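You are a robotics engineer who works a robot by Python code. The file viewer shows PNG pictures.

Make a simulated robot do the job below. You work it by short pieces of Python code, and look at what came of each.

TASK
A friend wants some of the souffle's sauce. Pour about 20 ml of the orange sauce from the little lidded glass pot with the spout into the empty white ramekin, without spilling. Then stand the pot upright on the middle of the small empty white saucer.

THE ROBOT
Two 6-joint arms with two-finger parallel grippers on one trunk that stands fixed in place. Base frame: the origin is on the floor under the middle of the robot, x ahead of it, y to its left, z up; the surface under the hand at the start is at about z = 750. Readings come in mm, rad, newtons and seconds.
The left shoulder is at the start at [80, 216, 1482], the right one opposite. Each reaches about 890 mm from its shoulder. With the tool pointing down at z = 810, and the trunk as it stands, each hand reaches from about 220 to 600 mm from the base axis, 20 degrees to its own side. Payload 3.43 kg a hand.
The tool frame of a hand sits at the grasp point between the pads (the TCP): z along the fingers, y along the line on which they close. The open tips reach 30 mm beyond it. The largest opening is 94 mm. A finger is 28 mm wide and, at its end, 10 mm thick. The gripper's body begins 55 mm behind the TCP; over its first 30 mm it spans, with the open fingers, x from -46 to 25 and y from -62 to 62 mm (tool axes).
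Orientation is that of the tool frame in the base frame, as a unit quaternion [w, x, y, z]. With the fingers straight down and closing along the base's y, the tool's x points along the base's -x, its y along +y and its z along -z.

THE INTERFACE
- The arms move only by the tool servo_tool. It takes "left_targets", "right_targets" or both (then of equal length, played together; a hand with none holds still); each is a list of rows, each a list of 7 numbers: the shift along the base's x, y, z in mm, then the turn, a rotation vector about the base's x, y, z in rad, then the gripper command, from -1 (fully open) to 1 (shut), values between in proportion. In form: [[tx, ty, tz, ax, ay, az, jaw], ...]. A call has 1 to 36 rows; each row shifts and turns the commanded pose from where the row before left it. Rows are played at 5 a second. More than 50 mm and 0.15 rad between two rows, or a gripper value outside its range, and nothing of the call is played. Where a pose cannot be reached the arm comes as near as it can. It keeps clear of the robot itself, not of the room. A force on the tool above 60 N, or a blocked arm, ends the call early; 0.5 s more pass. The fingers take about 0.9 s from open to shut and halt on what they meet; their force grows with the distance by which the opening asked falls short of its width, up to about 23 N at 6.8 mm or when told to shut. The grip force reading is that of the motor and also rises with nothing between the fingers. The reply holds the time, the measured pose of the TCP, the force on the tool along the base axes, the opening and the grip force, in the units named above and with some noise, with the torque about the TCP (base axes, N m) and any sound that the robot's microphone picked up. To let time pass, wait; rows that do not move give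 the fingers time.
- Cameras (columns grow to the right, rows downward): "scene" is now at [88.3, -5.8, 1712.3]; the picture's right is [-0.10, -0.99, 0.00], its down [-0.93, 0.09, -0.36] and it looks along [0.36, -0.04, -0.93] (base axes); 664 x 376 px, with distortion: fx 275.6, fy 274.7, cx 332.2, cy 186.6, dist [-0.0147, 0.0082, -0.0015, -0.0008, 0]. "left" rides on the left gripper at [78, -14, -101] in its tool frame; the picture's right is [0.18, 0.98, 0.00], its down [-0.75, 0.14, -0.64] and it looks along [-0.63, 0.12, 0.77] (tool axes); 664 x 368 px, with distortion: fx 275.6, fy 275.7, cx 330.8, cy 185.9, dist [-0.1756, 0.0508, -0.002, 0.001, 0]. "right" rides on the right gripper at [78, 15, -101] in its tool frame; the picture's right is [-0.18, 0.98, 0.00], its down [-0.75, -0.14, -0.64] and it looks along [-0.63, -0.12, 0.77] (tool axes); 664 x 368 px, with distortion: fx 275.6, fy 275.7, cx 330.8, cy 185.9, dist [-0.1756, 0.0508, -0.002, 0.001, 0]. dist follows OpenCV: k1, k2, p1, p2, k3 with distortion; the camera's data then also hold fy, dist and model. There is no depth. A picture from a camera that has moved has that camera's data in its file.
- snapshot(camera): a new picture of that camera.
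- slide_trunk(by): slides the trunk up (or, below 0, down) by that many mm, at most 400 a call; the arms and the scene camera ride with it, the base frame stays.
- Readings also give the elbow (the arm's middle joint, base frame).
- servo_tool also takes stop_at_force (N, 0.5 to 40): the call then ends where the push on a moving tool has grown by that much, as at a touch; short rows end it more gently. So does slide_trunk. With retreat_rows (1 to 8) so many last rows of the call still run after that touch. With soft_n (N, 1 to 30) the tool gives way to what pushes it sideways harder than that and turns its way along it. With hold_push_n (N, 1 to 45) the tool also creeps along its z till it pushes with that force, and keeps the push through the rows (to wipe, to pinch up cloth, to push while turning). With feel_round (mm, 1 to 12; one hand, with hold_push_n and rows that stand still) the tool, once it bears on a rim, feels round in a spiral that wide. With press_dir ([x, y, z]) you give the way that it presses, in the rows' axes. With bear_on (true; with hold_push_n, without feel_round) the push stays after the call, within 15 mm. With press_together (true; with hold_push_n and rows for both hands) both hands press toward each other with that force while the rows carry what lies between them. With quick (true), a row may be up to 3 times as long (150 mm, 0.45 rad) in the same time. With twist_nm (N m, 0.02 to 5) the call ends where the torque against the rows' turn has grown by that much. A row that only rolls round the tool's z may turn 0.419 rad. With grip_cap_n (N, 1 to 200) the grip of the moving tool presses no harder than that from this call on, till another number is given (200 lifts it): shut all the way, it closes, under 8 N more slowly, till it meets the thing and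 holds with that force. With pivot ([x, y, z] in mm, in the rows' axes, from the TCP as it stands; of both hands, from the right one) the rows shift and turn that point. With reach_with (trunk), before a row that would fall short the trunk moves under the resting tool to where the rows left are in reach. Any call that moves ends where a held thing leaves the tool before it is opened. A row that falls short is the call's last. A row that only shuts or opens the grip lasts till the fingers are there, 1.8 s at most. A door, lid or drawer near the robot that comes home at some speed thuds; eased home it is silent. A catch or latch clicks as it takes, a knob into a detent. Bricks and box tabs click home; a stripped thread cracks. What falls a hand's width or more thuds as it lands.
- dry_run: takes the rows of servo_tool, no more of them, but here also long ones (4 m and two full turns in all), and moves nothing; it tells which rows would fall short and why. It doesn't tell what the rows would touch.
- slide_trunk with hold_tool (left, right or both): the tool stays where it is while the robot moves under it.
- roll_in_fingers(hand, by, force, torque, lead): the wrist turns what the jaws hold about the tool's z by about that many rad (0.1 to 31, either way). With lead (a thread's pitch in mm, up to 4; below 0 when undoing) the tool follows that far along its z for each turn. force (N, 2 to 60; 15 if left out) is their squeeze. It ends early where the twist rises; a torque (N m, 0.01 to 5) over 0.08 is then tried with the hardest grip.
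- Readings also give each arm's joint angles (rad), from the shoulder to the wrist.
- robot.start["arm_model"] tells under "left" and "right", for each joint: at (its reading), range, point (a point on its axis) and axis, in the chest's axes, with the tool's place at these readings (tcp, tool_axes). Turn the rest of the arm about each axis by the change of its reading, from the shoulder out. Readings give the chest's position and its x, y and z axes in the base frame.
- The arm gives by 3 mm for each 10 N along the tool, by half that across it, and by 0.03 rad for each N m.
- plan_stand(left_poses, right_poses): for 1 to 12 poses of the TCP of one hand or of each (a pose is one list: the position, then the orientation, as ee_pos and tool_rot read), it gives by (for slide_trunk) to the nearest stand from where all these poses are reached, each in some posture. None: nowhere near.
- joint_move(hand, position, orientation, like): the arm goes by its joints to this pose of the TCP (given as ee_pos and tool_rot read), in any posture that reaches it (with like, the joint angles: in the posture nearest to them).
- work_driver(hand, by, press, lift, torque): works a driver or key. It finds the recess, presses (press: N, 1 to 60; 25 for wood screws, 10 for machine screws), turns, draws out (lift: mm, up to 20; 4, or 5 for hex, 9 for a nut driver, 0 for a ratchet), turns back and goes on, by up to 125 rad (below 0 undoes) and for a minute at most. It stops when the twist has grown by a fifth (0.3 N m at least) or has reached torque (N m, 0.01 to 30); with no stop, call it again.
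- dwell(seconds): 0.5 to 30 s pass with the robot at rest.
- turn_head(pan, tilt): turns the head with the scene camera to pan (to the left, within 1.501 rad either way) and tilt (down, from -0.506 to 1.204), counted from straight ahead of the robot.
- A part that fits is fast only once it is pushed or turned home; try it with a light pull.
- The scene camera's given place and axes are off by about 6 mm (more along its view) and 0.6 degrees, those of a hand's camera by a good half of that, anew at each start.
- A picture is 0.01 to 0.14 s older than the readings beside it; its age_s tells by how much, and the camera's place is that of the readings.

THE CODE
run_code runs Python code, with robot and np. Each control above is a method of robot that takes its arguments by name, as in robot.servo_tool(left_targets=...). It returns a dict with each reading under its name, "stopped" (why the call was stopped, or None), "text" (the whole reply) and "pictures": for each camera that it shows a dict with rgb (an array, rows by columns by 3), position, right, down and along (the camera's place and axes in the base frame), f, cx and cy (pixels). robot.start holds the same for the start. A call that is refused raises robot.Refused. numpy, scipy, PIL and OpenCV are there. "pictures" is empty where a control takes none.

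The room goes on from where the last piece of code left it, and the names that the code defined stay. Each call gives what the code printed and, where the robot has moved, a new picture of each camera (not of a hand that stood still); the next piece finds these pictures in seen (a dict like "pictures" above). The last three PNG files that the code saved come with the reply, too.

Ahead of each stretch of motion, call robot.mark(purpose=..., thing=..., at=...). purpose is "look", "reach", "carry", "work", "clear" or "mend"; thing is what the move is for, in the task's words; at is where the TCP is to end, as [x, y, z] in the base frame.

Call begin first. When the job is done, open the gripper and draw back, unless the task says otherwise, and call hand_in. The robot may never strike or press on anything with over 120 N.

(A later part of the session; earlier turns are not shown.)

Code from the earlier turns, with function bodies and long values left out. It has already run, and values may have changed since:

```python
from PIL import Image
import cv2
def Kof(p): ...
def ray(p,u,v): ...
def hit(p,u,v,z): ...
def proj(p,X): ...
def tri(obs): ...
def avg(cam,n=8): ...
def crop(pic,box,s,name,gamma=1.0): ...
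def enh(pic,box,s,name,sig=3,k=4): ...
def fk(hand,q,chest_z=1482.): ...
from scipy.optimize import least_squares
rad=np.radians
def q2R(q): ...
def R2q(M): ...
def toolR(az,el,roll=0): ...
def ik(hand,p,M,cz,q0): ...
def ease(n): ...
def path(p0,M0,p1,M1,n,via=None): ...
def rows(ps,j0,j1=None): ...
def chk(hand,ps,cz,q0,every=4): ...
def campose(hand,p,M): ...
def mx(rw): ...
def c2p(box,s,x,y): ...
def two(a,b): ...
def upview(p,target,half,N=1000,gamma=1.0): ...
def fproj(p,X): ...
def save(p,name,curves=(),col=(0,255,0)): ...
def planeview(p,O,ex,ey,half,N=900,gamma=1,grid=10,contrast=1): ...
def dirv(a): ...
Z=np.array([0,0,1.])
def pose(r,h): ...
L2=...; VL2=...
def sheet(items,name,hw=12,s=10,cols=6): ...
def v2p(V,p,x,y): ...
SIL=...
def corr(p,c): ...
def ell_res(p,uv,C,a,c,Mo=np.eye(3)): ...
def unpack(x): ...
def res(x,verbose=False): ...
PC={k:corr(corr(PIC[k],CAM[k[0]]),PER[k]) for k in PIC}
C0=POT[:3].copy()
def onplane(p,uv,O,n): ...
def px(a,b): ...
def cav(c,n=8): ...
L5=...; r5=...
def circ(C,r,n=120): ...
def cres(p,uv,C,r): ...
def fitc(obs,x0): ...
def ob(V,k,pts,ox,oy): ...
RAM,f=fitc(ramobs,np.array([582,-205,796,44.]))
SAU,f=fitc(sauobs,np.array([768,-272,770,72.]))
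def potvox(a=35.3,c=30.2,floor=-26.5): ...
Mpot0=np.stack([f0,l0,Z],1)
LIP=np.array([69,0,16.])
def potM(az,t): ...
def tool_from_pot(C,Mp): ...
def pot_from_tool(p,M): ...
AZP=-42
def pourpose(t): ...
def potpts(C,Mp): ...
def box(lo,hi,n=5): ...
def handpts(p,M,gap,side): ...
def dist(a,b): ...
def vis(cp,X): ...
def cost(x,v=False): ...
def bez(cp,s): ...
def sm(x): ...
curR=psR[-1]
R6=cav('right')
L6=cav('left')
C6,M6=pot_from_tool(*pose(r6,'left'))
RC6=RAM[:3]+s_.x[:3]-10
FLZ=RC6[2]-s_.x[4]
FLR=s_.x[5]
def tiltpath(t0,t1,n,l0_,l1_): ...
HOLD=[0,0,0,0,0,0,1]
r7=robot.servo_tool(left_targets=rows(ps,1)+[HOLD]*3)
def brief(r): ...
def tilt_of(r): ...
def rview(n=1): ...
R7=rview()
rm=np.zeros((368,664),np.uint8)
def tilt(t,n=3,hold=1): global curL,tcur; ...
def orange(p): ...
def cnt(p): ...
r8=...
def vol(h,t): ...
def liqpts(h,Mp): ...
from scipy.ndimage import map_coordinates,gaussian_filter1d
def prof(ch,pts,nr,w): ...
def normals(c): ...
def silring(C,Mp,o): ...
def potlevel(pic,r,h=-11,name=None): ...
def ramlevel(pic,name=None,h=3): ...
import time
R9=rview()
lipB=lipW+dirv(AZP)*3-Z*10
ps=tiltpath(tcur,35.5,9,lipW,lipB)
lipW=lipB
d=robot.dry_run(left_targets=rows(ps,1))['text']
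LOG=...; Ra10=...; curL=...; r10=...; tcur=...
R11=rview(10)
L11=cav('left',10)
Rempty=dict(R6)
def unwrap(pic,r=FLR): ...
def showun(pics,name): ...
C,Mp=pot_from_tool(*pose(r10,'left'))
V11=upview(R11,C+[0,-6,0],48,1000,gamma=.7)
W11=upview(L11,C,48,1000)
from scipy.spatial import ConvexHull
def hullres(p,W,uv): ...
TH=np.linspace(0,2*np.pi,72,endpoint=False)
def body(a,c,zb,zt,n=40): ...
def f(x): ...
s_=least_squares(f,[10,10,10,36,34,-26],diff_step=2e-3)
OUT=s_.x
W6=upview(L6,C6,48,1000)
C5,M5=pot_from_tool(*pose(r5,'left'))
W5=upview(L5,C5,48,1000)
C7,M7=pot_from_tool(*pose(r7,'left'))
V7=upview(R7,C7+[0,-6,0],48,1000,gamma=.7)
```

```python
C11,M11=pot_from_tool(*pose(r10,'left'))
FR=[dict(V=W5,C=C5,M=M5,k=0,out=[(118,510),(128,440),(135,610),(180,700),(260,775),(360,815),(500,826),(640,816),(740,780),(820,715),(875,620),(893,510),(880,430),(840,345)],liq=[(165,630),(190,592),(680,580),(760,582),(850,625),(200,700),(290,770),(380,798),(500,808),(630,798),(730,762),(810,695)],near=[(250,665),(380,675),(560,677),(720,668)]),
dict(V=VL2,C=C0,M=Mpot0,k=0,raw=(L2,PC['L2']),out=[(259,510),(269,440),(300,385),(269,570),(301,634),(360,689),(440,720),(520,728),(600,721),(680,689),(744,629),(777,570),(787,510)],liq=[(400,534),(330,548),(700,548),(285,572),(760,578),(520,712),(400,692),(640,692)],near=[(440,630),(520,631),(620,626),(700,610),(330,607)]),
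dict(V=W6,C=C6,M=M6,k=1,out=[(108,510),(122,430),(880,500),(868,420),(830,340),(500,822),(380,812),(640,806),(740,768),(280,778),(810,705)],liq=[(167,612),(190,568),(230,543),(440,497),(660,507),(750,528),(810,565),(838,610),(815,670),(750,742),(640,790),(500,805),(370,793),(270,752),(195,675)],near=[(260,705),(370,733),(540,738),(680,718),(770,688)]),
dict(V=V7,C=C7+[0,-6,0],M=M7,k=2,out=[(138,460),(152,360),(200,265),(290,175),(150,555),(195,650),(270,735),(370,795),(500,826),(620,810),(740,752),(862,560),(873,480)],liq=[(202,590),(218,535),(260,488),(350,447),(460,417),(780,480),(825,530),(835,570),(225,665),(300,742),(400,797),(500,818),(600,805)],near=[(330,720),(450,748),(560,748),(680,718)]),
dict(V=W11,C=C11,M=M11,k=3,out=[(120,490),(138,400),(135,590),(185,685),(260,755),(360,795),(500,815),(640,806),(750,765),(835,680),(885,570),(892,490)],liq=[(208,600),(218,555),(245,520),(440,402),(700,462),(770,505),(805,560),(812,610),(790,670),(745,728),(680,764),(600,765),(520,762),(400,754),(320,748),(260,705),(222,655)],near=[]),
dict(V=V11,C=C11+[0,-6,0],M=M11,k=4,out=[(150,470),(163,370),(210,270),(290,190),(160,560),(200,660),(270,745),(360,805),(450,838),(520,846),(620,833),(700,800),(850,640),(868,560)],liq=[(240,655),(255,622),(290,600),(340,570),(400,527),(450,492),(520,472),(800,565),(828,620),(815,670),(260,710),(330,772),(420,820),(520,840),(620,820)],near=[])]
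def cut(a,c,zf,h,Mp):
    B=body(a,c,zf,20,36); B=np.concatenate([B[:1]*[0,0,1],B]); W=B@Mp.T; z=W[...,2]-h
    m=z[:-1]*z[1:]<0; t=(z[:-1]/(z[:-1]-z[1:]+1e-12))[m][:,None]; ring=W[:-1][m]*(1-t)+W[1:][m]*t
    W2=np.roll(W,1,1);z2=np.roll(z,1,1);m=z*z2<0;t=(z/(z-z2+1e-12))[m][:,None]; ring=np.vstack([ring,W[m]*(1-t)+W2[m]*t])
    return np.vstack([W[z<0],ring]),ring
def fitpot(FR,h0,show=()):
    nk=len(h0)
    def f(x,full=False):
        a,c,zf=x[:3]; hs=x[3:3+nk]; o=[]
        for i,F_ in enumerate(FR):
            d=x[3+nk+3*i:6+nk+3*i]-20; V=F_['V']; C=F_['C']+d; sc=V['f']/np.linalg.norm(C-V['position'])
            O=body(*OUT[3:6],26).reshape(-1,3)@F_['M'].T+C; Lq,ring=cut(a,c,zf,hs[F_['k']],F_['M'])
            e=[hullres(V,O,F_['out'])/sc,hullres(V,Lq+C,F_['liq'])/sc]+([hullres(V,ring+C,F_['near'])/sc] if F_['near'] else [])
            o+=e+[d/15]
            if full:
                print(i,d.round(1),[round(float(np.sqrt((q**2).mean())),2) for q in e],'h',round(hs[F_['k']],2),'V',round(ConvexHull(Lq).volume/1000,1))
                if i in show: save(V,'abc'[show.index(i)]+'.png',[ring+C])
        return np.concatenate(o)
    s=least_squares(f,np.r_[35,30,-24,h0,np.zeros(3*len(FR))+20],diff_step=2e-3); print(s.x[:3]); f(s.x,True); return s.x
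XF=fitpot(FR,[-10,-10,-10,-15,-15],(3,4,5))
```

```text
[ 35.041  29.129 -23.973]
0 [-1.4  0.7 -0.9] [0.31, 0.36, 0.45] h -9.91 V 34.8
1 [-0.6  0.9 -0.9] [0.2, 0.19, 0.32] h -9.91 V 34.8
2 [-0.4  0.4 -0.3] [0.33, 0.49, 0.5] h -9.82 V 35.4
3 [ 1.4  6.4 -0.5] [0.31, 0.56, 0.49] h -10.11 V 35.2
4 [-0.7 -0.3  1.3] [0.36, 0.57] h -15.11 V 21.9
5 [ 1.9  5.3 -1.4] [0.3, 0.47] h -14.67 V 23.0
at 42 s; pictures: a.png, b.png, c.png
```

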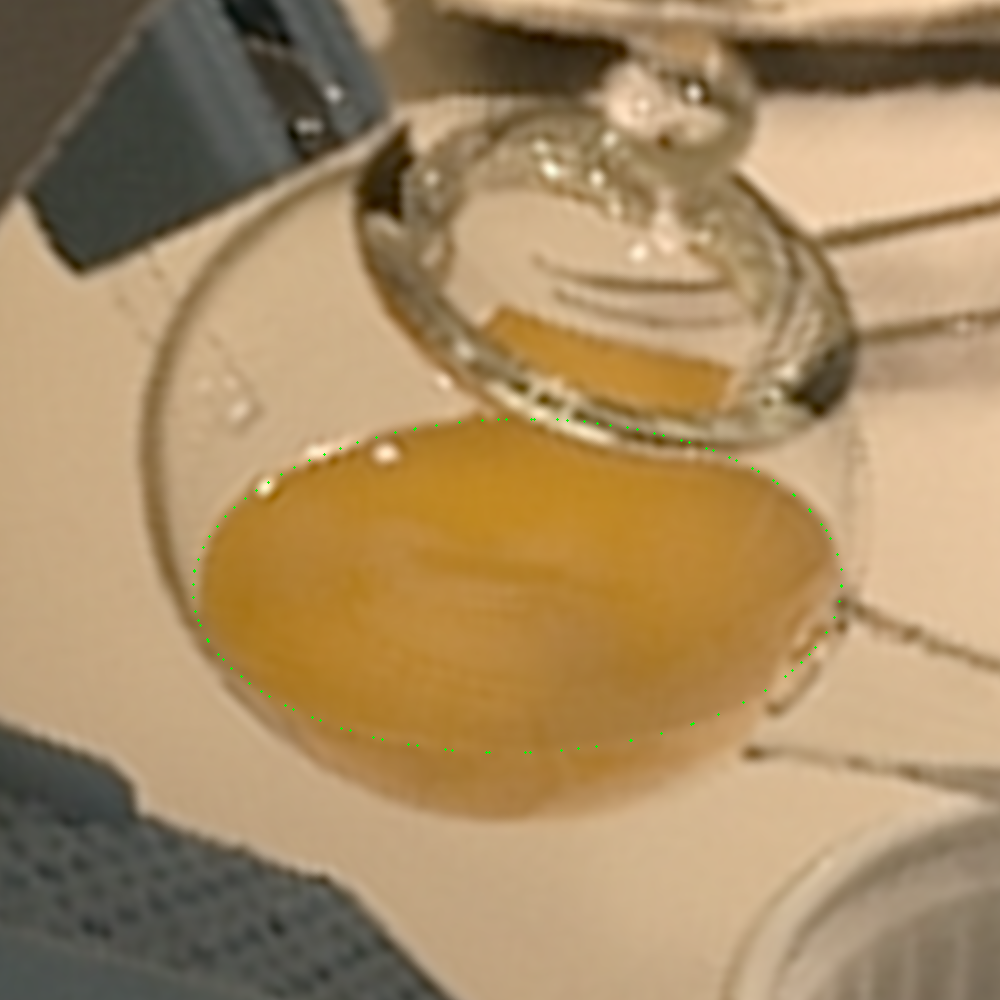

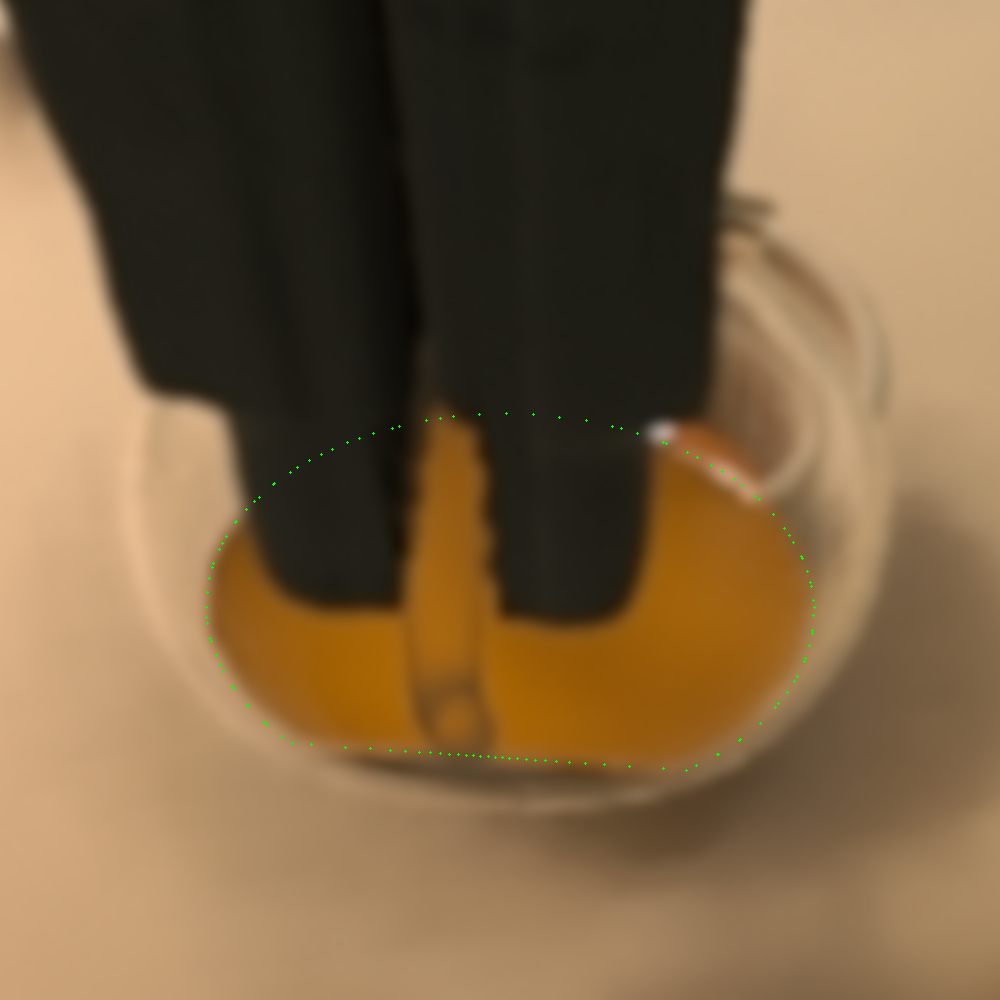

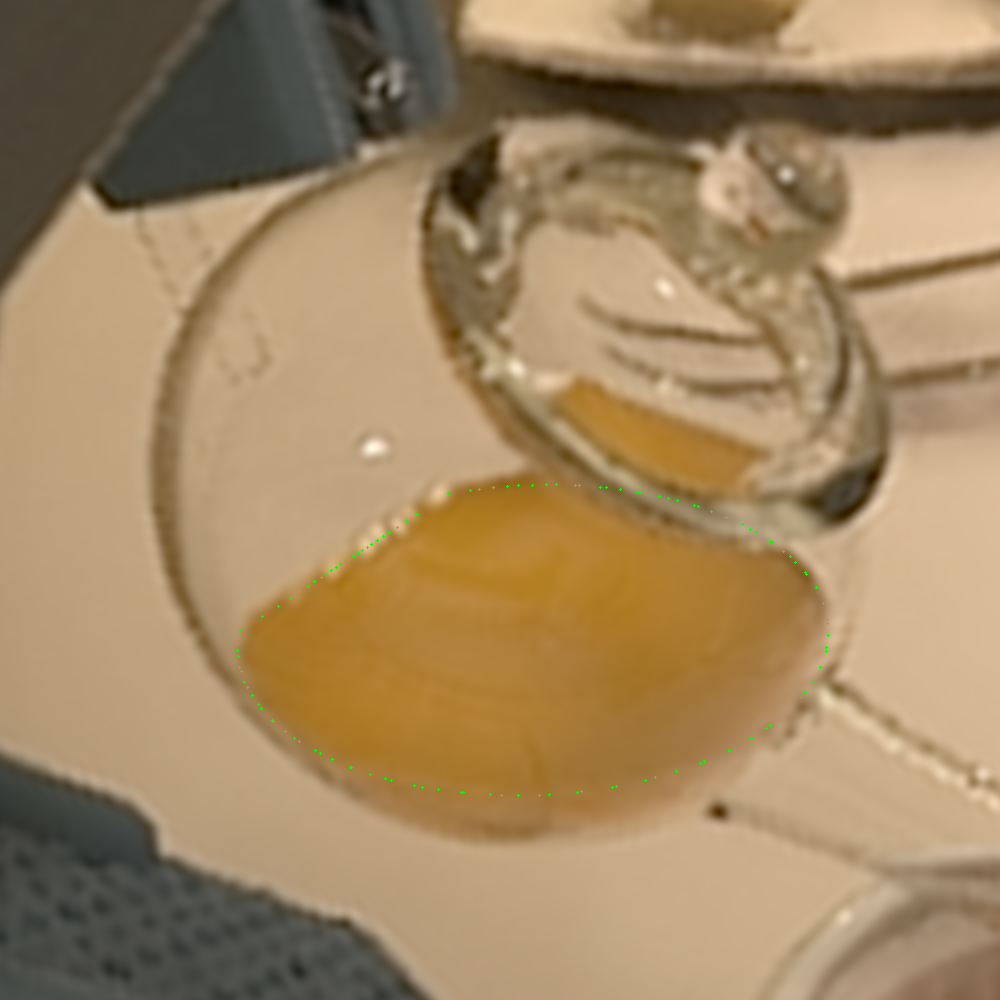

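```python
from scipy.optimize import brentq
def Vof(h,t): return ConvexHull(cut(*XF[:3],h,potM(0,t))[0]).volume/1000
for t in(37,39,40,41,42,43): print(t,[round(35.1-Vof(-14.9-k*(t-35.4),t),1) for k in(.55,.7,.9)])
robot.mark(purpose='work',thing='pour about 20 ml of the orange sauce into the empty white ramekin',at=pourpose(41).__getitem__(0).tolist())
r11=robot.slide_trunk(by=45,hold_tool='both'); brief(r11); print(tilt_of(r11),r11['chest position'],r11['right_ee_pos'],curL[0])
if r11['stopped'] is None and abs(tilt_of(r11)-35.4)<.7 and np.linalg.norm(pose(r11,'left')[0]-curL[0])<5:
    r12=tilt(39,7,6); Ra12=rview(); time.sleep(2.3); R12=rview(8); L12=cav('left'); brief(r12); print(tilt_of(r12))
    C12,M12=pot_from_tool(*pose(r12,'left'))
    V12=upview(R12,C12+[0,-6,0],48,1000,gamma=.7); save(V12,'b.png')
    W12=upview(L12,C12,48,1000); save(W12,'c.png')
    ramlevel(R12,'a.png')
```

```text
37 [14.6, 15.2, 16.0]
39 [16.9, 18.1, 19.8]
40 [18.0, 19.5, 21.5]
41 [19.0, 20.8, 23.0]
42 [20.0, 22.0, 24.5]
43 [20.9, 23.2, 25.9]
43.0 None {'ee_pos': [503.1, -127.1, 890.0], 'tool_rot': [0.16, 0.352, 0.92, -0.063], 'contact_force': [-0.5, 0.0, -1.4], 'wrist_torque': [0.05, 0.04, -0.02], 'finger_gap': 5.0, 'finger_force': 23.0, 'joint angles': [-0.67, 0.466, 0.0, 1.73, 0.026, -1.85, -0.051]} []
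35.41303571879432 [-0.2, 0.2, 1234.8] [530.2, -255.5, 904.0] [ 502.947 -126.445  890.621]
45.7 None {'ee_pos': [507.6, -130.4, 897.4], 'tool_rot': [0.132, 0.354, 0.924, -0.052], 'contact_force': [-0.7, -0.2, -1.6], 'mean force': [0.0, -0.02, -0.91], 'wrist_torque': [0.05, -0.04, -0.02], 'finger_gap': 5.0, 'finger_force': 22.7, 'joint angles': [-0.672, 0.522, 0.0, 1.677, 0.021, -1.913, -0.049]} []
38.89840905970498
at 47 s; pictures: scene, left, b.png, c.png, a.png
```

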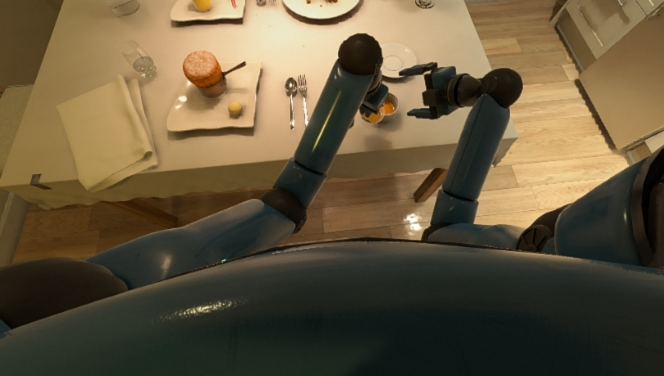

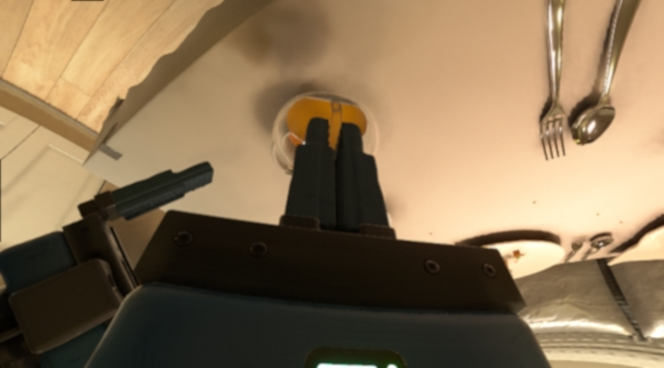

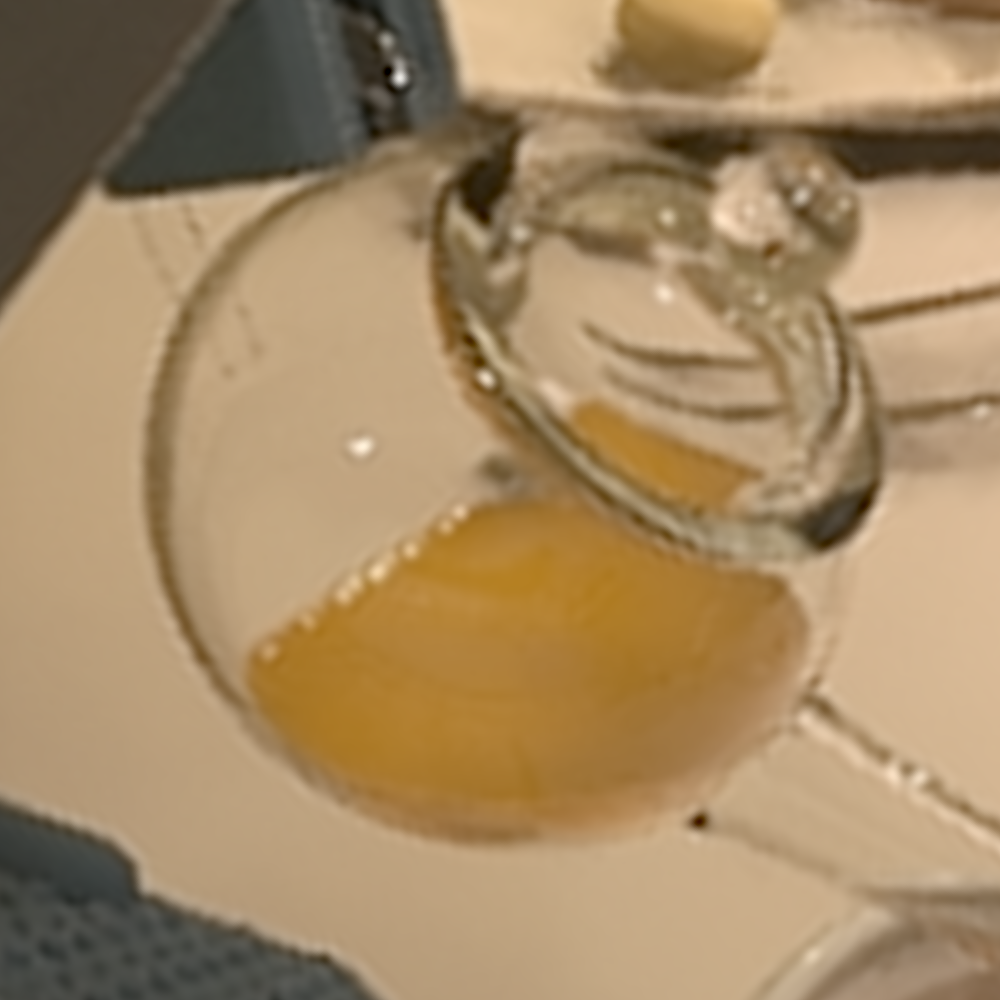

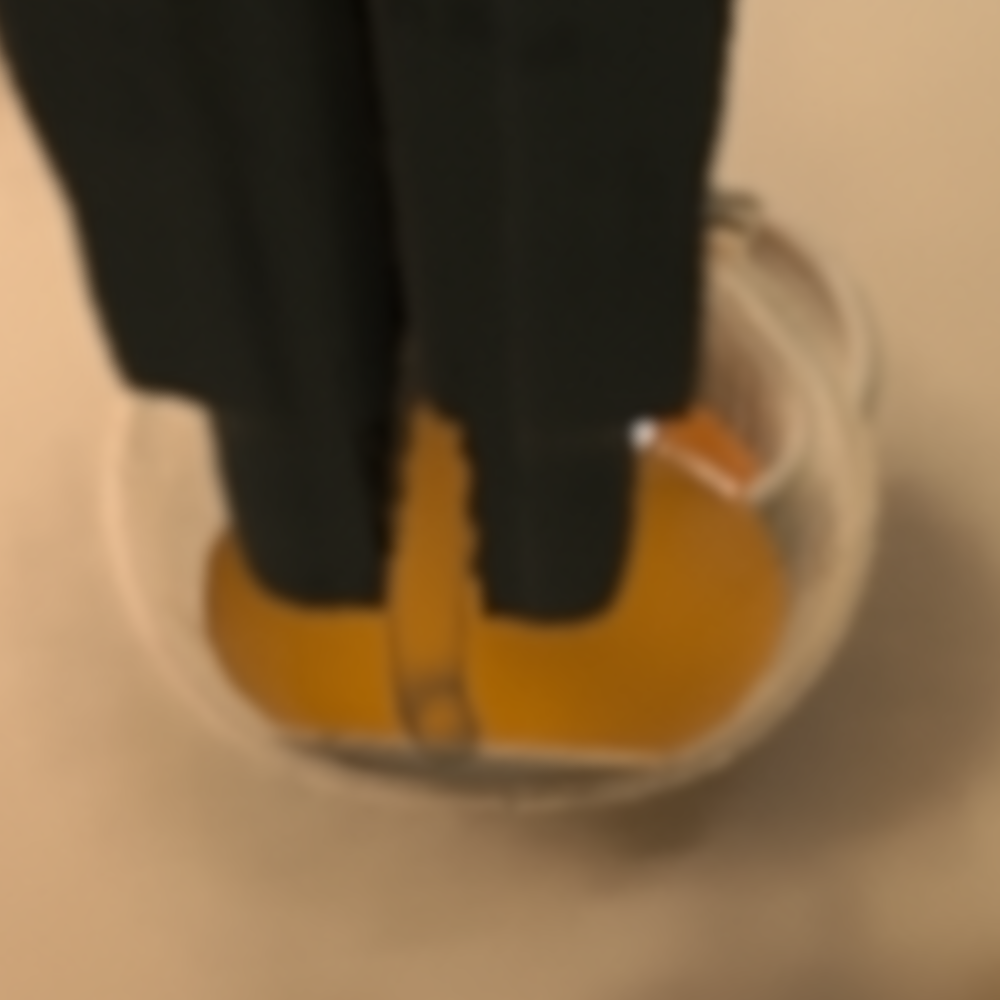

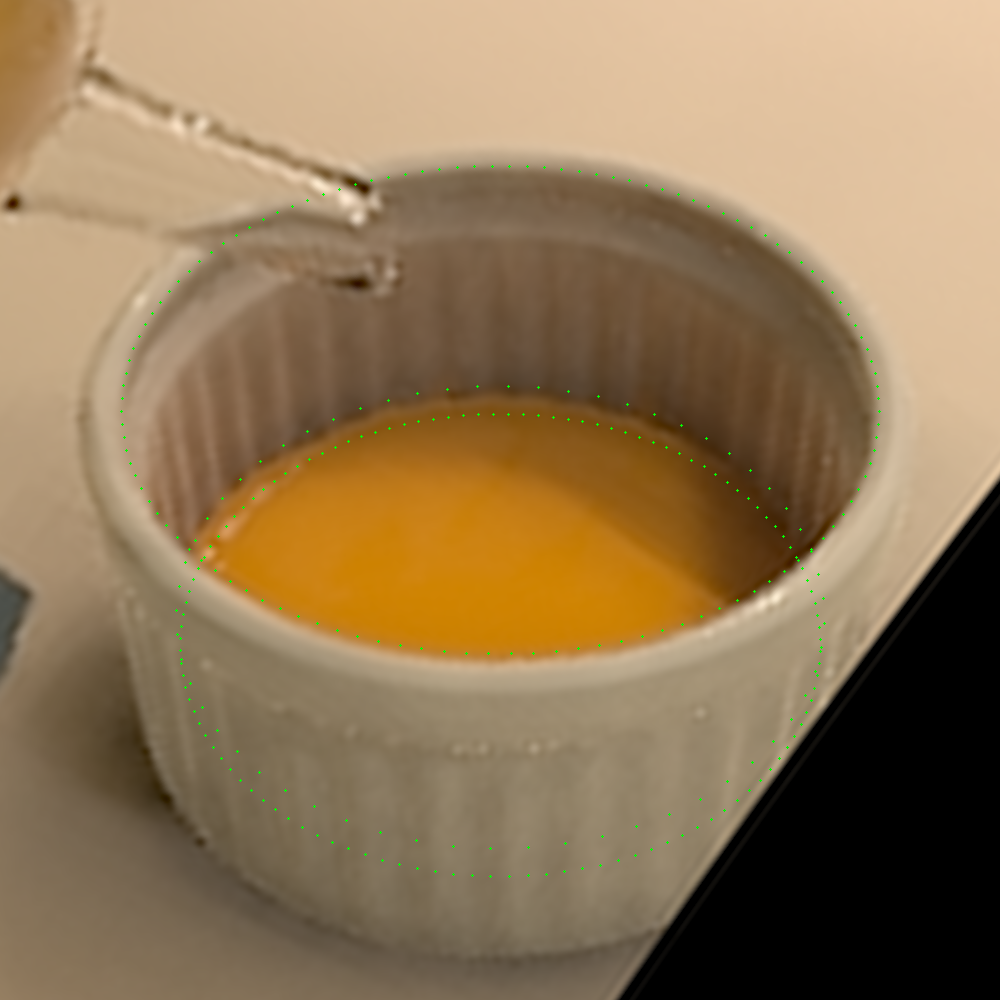

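```python
FR+=[dict(V=W12,C=C12,M=M12,k=5,out=[(101,490),(118,400),(117,590),(168,685),(245,755),(345,795),(490,814),(630,804),(735,763),(820,680),(870,570),(878,490)],liq=[(205,605),(212,555),(232,525),(425,402),(690,468),(755,512),(783,560),(790,605),(770,670),(725,725),(665,757),(590,751),(510,746),(380,738),(290,733),(240,695),(215,655)],near=[]),
dict(V=V12,C=C12+[0,-6,0],M=M12,k=6,out=[(142,470),(155,370),(203,268),(285,188),(153,560),(195,665),(265,750),(355,812),(450,841),(520,846),(610,835),(690,803),(838,640),(857,560)],liq=[(245,680),(260,648),(305,617),(350,588),(410,545),(465,508),(520,500),(790,590),(808,630),(795,690),(270,730),(335,787),(420,826),(520,840),(620,820)],near=[])]
XF=fitpot(FR,[-10,-10,-10,-15,-15,-17,-17])
def register(pic):
    m=np.zeros((368,664),np.uint8); cv2.fillPoly(m,[fproj(R6,circ(RC6,48)).round().astype(np.int32)],1); cv2.fillPoly(m,[fproj(R6,circ(RC6-Z*15,46)).round().astype(np.int32)],1)
    m2=np.zeros_like(m); cv2.fillPoly(m2,[fproj(R6,circ([*RC6[:2],FLZ+6],42)).round().astype(np.int32)],1); m[(m2&cv2.dilate(rm,np.ones((3,3))))>0]=0
    cv2.circle(m,tuple(fproj(R6,lipW-dirv(AZP)*15+Z*6)[0].round().astype(int).tolist()),24,0,-1); m[:3]=0
    g=lambda p:np.log(p['rgb'][...,0].astype(np.float32)+10)
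    W=cv2.findTransformECC(g(R11),g(pic),np.eye(2,3,dtype=np.float32),cv2.MOTION_TRANSLATION,(3,200,1e-7),m,3)[1]
    q=dict(pic); q['cx']=pic['cx']+W[0,2]; q['cy']=pic['cy']+W[1,2]; print('shift',W[:,2]); return q
def edge(pic):
    im,h=unwrap(pic); o=[]
    for a in range(50,800,150):
        m=gaussian_filter1d(im[:,a:a+150,0].mean(1),3,order=1); k=(h<8)&(h>-2); o.append(round(float(h[k][np.argmax(m[k])]),2))
    return o
R12r=register(R12)
for p in(Rempty,R11,R12r): print(edge(p))
showun([Rempty,R11,R12r],'a.png')
```

```text
[ 35.098  29.017 -23.911]
0 [-1.4  0.7 -1. ] [0.32, 0.36, 0.44] h -9.88 V 34.8
1 [-0.5  0.9 -1. ] [0.19, 0.17, 0.33] h -9.88 V 34.8
2 [-0.4  0.4 -0.4] [0.34, 0.5, 0.49] h -9.8 V 35.3
3 [ 1.4  6.5 -0.6] [0.31, 0.56, 0.5] h -10.09 V 35.2
4 [-0.7 -0.3  1.2] [0.35, 0.57] h -15.1 V 21.9
5 [ 1.9  5.4 -1.4] [0.3, 0.47] h -14.64 V 23.1
6 [-0.5  1.4  2.6] [0.32, 0.39] h -16.84 V 18.3
7 [ 1.   5.9 -1.7] [0.31, 0.34] h -15.97 V 20.4
shift [ 0.587 -0.058]
[0.45, 0.53, 0.53, 0.2, -0.22]
[2.04, 2.04, 1.29, 2.12, 1.79]
[3.13, 3.46, 3.54, 3.54, 3.29]
at 47 s; pictures: a.png
```

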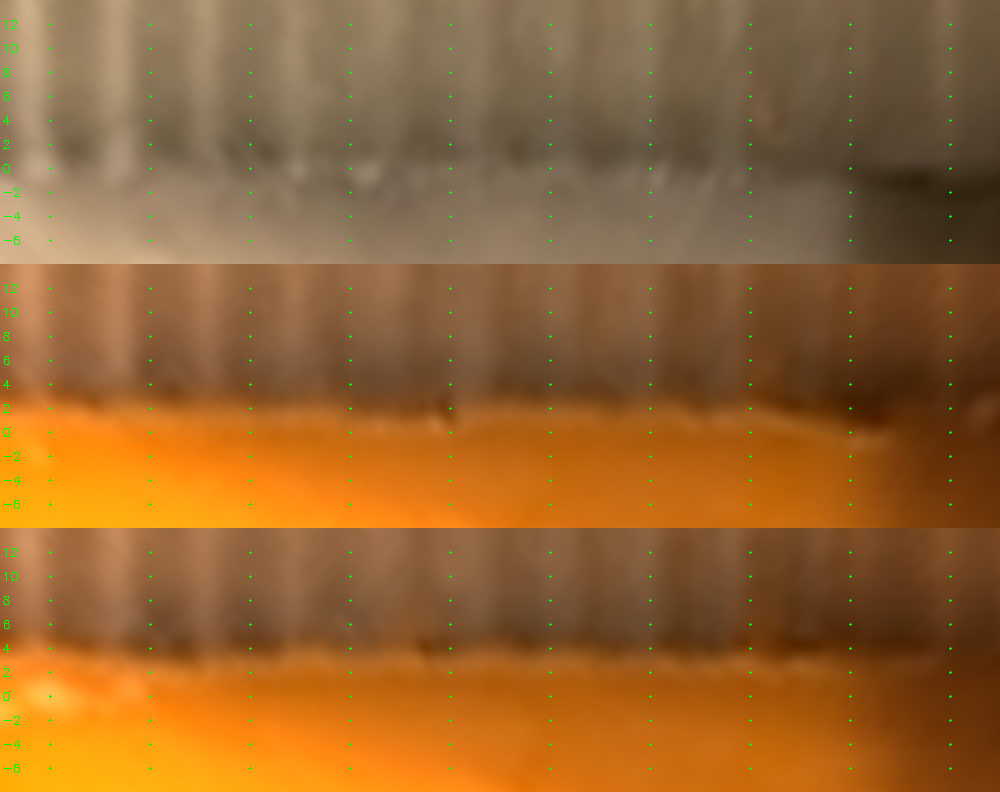

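```python
lipB=lipW+dirv(AZP)*4-Z*6
ps=tiltpath(tcur,44,9,lipW,lipB); lipOld=lipW; lipW=lipB
print(lipW,[ (t,float(ik('left',*pourpose(t),1234.8,r12['left_joint angles'])[0][5].round(3))) for t in(44,45,46,47)], [dist(potpts(*pot_from_tool(*x)),circ(RAM[:3],42)) for x in ps[::3]])
print([(t,round(35.1-Vof(-16.3-.44*(t-38.9),t),1)) for t in(42,43,44,45,46)])
d=robot.dry_run(left_targets=rows(ps,1))['text'];print(d)
if d.startswith('every'):
    r13=robot.servo_tool(left_targets=rows(ps,1)+[HOLD]*6); tcur=44; curL=ps[-1]
    time.sleep(2.3); R13=rview(8); L13=cav('left'); brief(r13); print(tilt_of(r13))
    C13,M13=pot_from_tool(*pose(r13,'left'))
    V13=upview(R13,C13+[0,-6,0],48,1000,gamma=.7); save(V13,'b.png')
    W13=upview(L13,C13,48,1000); save(W13,'c.png')
    R13r=register(R13); print(edge(R13r)); ramlevel(R13r,'a.png')
else: lipW=lipOld
```

```text
[ 582.254 -198.775  801.   ] [(44, -1.954), (45, -1.966), (46, -1.977), (47, -1.988)] [np.float64(12.5), np.float64(11.8), np.float64(10.6), np.float64(10.0)]
[(42, 18.1), (43, 18.9), (44, 19.6), (45, 20.3), (46, 21.0)]
every row is in reach
49.9 None {'ee_pos': [517.4, -138.1, 899.3], 'tool_rot': [0.093, 0.356, 0.929, -0.038], 'contact_force': [0.0, -0.5, -1.4], 'mean force': [-0.15, -0.21, -1.01], 'wrist_torque': [0.03, 0.03, 0.01], 'finger_gap': 5.0, 'finger_force': 23.3, 'joint angles': [-0.675, 0.602, 0.0, 1.553, 0.016, -1.955, -0.049]} []
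43.686608900768995
shift [ 1.286 -0.674]
[5.89, 5.97, 5.8, 5.72, 5.63]
at 51 s; pictures: scene, left, b.png, c.png, a.png
```

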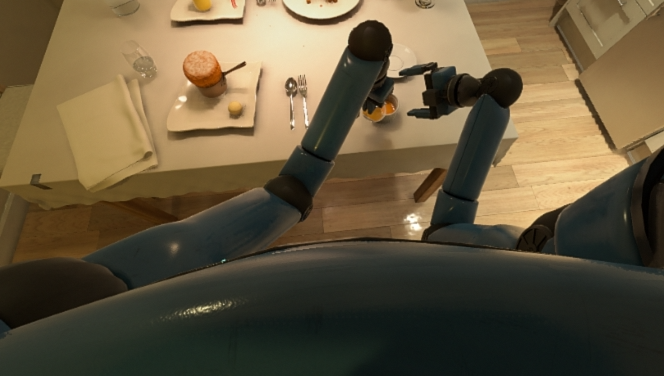

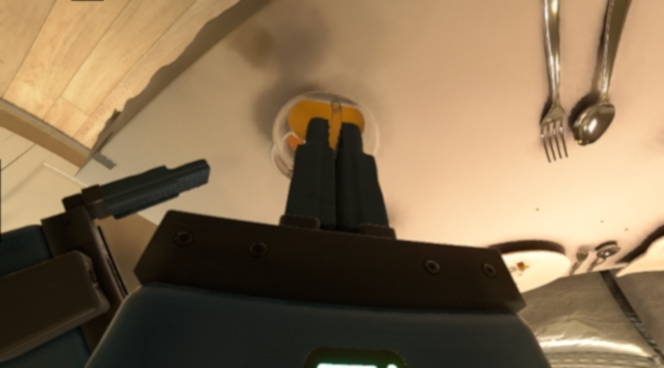

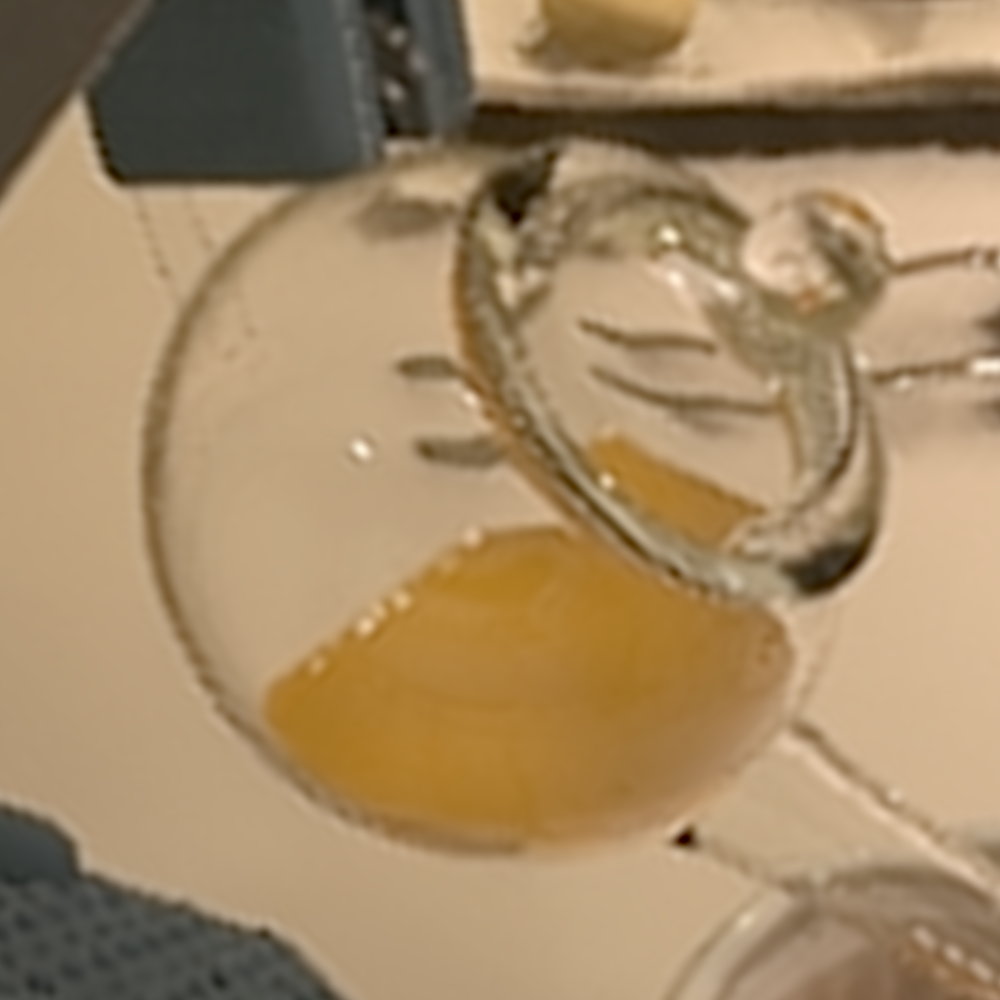

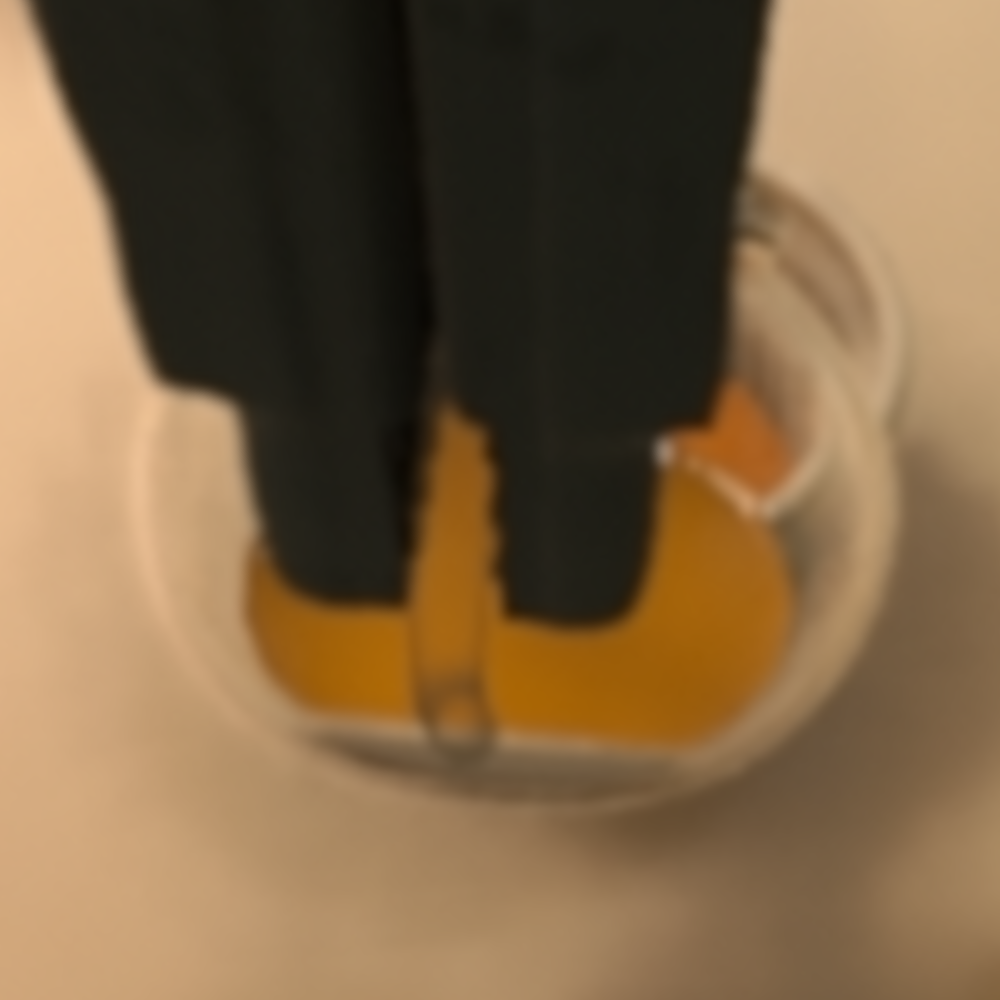

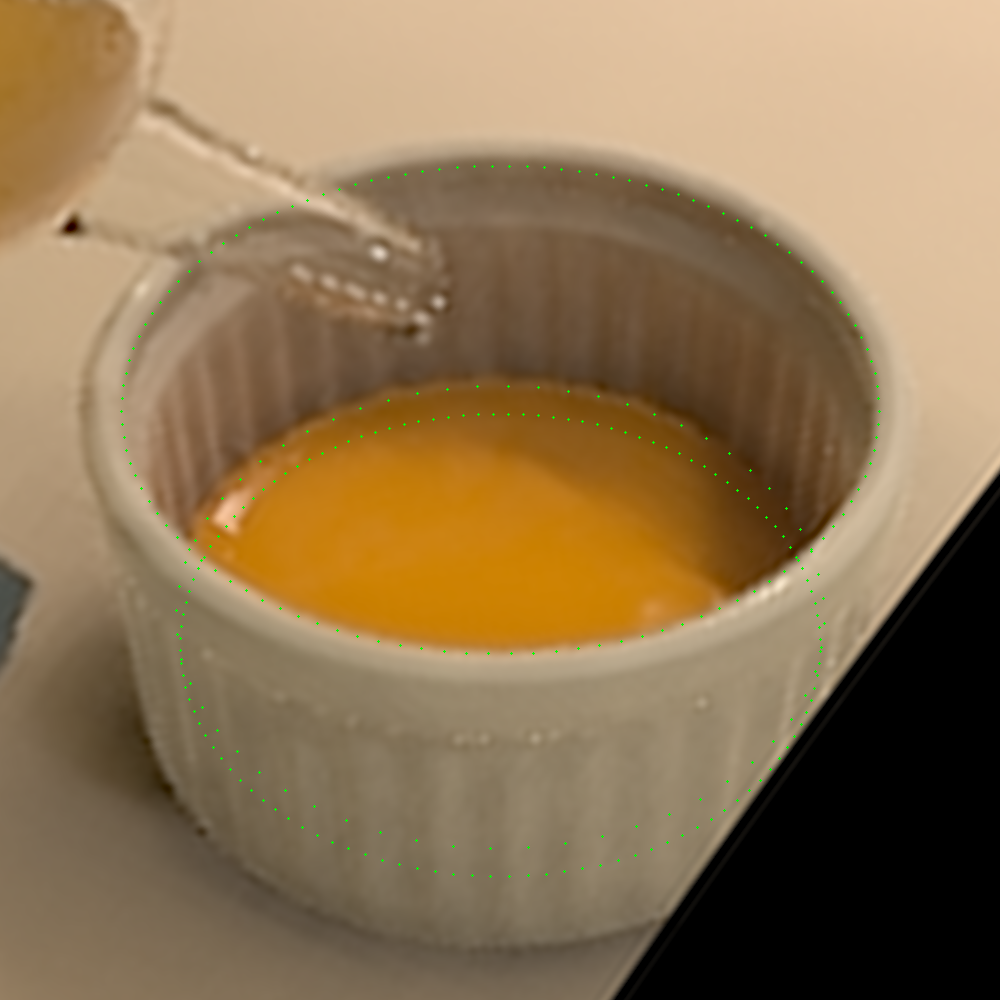

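```python
R13r=dict(R13,cx=R12r['cx'],cy=R12r['cy'])
def rimedge(pic):
    a=rad(np.linspace(62+5,62-45,100)); h=np.linspace(6,-6,145); A,H=np.meshgrid(a,h)
    W=np.stack([RC6[0]+39.35*np.cos(A),RC6[1]+39.35*np.sin(A),RC6[2]+H],-1).reshape(-1,3); uv=fproj(pic,W).reshape(145,100,2).astype(np.float32)
    m=cv2.remap(pic['rgb'].astype(np.float32),uv[...,0],uv[...,1],cv2.INTER_CUBIC)[...,1].mean(1); return round(float(h[np.argmin(gaussian_filter1d(m,4,order=1))]),2)
for p in(Rempty,R11,R12r,R13r): print(edge(p),rimedge(p))
FR+=[dict(V=W13,C=C13,M=M13,k=7,out=[(128,490),(145,400),(144,590),(195,685),(272,755),(372,795),(520,815),(660,804),(760,763),(845,680),(893,570),(901,490)],liq=[(245,600),(252,555),(450,402),(710,480),(765,525),(790,565),(795,610),(778,670),(740,720),(700,746),(610,742),(520,735),(400,722),(310,714),(275,682),(252,640)],near=[]),
dict(V=V13,C=C13+[0,-6,0],M=M13,k=8,out=[(139,480),(152,375),(200,275),(285,192),(150,570),(192,672),(262,758),(352,820),(450,851),(520,857),(610,846),(690,812),(830,645),(850,560)],liq=[(265,708),(278,682),(320,655),(365,618),(420,577),(475,540),(540,526),(775,615),(793,650),(785,700),(290,755),(350,805),(430,836),(520,850),(620,828)],near=[])]
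XF=fitpot(FR,[-10,-10,-10,-15,-15,-17,-17,-18,-18])
```

```text
[0.45, 0.53, 0.53, 0.2, -0.22] 0.25
[2.04, 2.04, 1.29, 2.12, 1.79] 0.17
[3.13, 3.46, 3.54, 3.54, 3.29] 0.33
[4.8, 4.8, 4.71, 4.63, 4.63] 0.33
[ 35.143  28.897 -23.849]
0 [-1.4  0.7 -1. ] [0.33, 0.37, 0.43] h -9.85 V 34.7
1 [-0.5  0.9 -1. ] [0.19, 0.16, 0.33] h -9.85 V 34.7
2 [-0.4  0.4 -0.4] [0.35, 0.52, 0.48] h -9.79 V 35.2
3 [ 1.4  6.5 -0.6] [0.31, 0.57, 0.51] h -10.07 V 35.2
4 [-0.6 -0.4  1.1] [0.33, 0.57] h -15.08 V 21.9
5 [ 1.9  5.5 -1.5] [0.3, 0.47] h -14.6 V 23.1
6 [-0.5  1.4  2.5] [0.3, 0.39] h -16.82 V 18.3
7 [ 1.   6.  -1.8] [0.32, 0.34] h -15.94 V 20.4
8 [-1.2 -0.8  1.7] [0.29, 0.4] h -18.97 V 14.5
9 [ 0.8  5.4 -2.2] [0.21, 0.28] h -18.15 V 16.2
at 51 s; pictures: none, as the robot has not moved
```

```python
SC=np.array([773,-272,785.]); AZS=-51; DROP=90
n=32; T=np.arange(n+1)/n
lipEnd=SC+Z*(DROP+12)+potM(AZS,0)@LIP
psL=[]
for u in T:
    a=sm(u/.6); b=sm((u-.3)/.7); c=sm(u/.8)
    lip=np.r_[lipW[:2]+(lipEnd-lipW)[:2]*b,lipW[2]+(lipEnd[2]-lipW[2])*c]
    Mp=potM(AZP+(AZS-AZP)*b,44*(1-a)); psL.append(tool_from_pot(lip-Mp@LIP,Mp))
pR4=np.array([590,-440,990.]); MR4=toolR(12,36,-78)
psR=path(*curR,pR4,MR4,20,via=[[520,-350,930]]); psR+=[psR[-1]]*(n-20)
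ramp=np.vstack([circ([589,-206,z],46) for z in range(752,800,5)])
for i in range(0,n+1,2):
    a=np.vstack([potpts(*pot_from_tool(*psL[i])),handpts(*psL[i],5,-1)]); h=handpts(*psR[i],94,1)
    print(i,pot_from_tool(*psL[i])[0].round(),psL[i][0].round(),dist(a,ramp),dist(a,h),dist(h,ramp))
q=chk('left',psL,1234.8,r13['left_joint angles'],8);chk('right',psR,1234.8,r13['right_joint angles'],8)
pF,MF=tool_from_pot(SC,potM(AZS,0)); print(pF,ik('left',pF-Z*5,MF,1234.8-DROP,q),dist(handpts(pF,MF,5,-1),ramp),handpts(pF,MF,5,-1)[:,2].min())
cp=campose('right',pR4-Z*DROP,MR4); print(vis(cp,circ(SAU[:3],74,8)),fproj(cp,[SC,pF]))
rl=rows(psL,1);rr=rows(psR,-1);print(mx(rl),mx(rr),robot.dry_run(left_targets=rl,right_targets=rr)['text'])
```

```text
0 [ 537. -158.  837.] [ 516. -138.  899.] 10.7 26.2 65.0
2 [ 536. -158.  838.] [ 514. -137.  899.] 11.7 33.7 68.0
4 [ 535. -156.  839.] [ 510. -133.  898.] 14.3 54.3 76.4
6 [ 533. -154.  840.] [ 504. -127.  896.] 17.6 83.6 88.5
8 [ 531. -153.  842.] [ 498. -122.  893.] 21.2 119.1 105.0
10 [ 530. -152.  845.] [ 493. -117.  890.] 24.1 146.6 125.3
12 [ 537. -155.  848.] [ 496. -117.  887.] 24.5 168.6 148.0
14 [ 554. -164.  853.] [ 511. -122.  885.] 25.3 184.1 170.7
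16 [ 578. -176.  859.] [ 534. -132.  886.] 33.0 193.2 190.4
18 [ 607. -190.  866.] [ 563. -145.  891.] 40.9 195.8 204.0
20 [ 639. -206.  874.] [ 595. -159.  899.] 48.5 189.8 208.8
22 [ 671. -222.  882.] [ 628. -175.  906.] 60.7 185.4 208.8
24 [ 702. -237.  886.] [ 661. -189.  910.] 81.0 185.8 208.8
26 [ 730. -251.  887.] [ 689. -202.  911.] 91.0 191.3 208.8
28 [ 753. -262.  887.] [ 712. -212.  911.] 88.0 188.6 208.8
30 [ 768. -269.  887.] [ 728. -220.  911.] 87.8 183.7 208.8
32 [ 773. -272.  887.] [ 733. -222.  911.] 88.0 182.2 208.8
0 [ 516. -138.  899.] [-0.68  0.6   0.    1.55  0.01 -1.95 -0.05] 0.0 elb [263.  68. 957.] wr [ 486. -111. 1100.]
8 [ 498. -122.  893.] [-0.67  0.37  0.    1.85  0.03 -1.74 -0.05] 0.0 elb [211. 112. 911.] wr [ 427.  -58. 1074.]
16 [ 534. -132.  886.] [-0.61  0.22  0.    1.86  0.13 -1.18 -0.15] 0.0 elb [175. 149. 890.] wr [ 417.  -20. 1013.]
24 [ 661. -189.  910.] [-0.54  0.6   0.    1.32  0.3  -0.99 -0.35] 0.0 elb [281.  96. 956.] wr [ 549.  -63. 1027.]
32 [ 733. -222.  911.] [-0.51  0.91  0.    0.74  0.45 -0.77 -0.56] 0.0 elb [ 349.   65. 1041.] wr [ 628.  -91. 1028.]
0 [ 531. -256.  905.] [ 0.39  0.13  0.    2.08  0.72 -1.69 -2.16] 0.0 elb [ 157. -248.  880.] wr [ 412. -353. 1041.]
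8 [ 533. -321.  926.] [ 0.52  0.17  0.    2.09  0.73 -1.68 -2.11] 0.0 elb [ 164. -264.  884.] wr [ 396. -399. 1057.]
16 [ 577. -423.  979.] [ 0.63  0.36  0.    1.96  0.67 -1.61 -1.96] 0.0 elb [ 212. -313.  910.] wr [ 418. -464. 1101.]
24 [ 590. -440.  990.] [ 0.64  0.41  0.    1.92  0.65 -1.59 -1.93] 0.0 elb [ 223. -322.  918.] wr [ 428. -475. 1110.]
32 [ 590. -440.  990.] [ 0.64  0.41  0.    1.92  0.65 -1.59 -1.93] 0.0 elb [ 223. -322.  918.] wr [ 428. -475. 1110.]
[ 733.454 -222.076  809.071] (array([-0.51 ,  0.915,  0.   ,  0.67 ,  0.484, -0.716, -0.601]), np.float64(3.595197840318651e-13)) 25.4 778.2748532669909
[83.745 78.31  54.435 44.885 35.335 47.75  79.139 92.375] [[343.216 144.509]
 [356.24  189.584]]
(np.float64(18.684605881571102), np.float64(0.05993511737012377)) (np.float64(16.755122963532), np.float64(0.038293638520110695)) every row is in reach
at 51 s; pictures: scene
```

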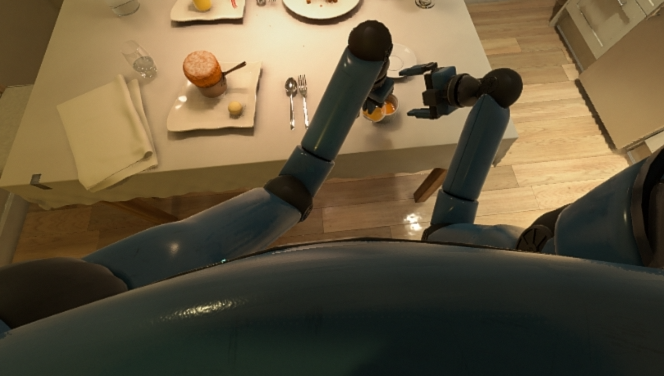

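```python
robot.mark(purpose='carry',thing='little lidded glass pot, to the middle of the small empty white saucer',at=pF.tolist())
r14=robot.servo_tool(left_targets=rl,right_targets=rr); brief(r14); curL=psL[-1];curR=psR[-1]; print(r14['chest position'],r14['right_ee_pos'])
R14=cav('right');L14=cav('left');S14=cav('scene')
VL14=upview(L14,SAU[:3],90,1000);VR14=upview(R14,SAU[:3],90,1000,gamma=.8)
cs=[circ(SAU[:3],74.3),circ([772.5,-272,759.2],32.8)]
save(VL14,'a.png',cs);save(VR14,'b.png',cs)
```

```text
57.6 None {'ee_pos': [733.5, -221.4, 910.9], 'tool_rot': [0.419, 0.38, 0.8, -0.2], 'contact_force': [-0.2, 0.3, -2.2], 'wrist_torque': [0.03, 0.01, 0.02], 'finger_gap': 5.0, 'finger_force': 22.8, 'joint angles': [-0.51, 0.908, 0.0, 0.744, 0.456, -0.775, -0.559]} []
[0.7, -0.3, 1234.0] [589.7, -439.0, 990.3]
at 58 s; pictures: scene, right, left, a.png, b.png
```

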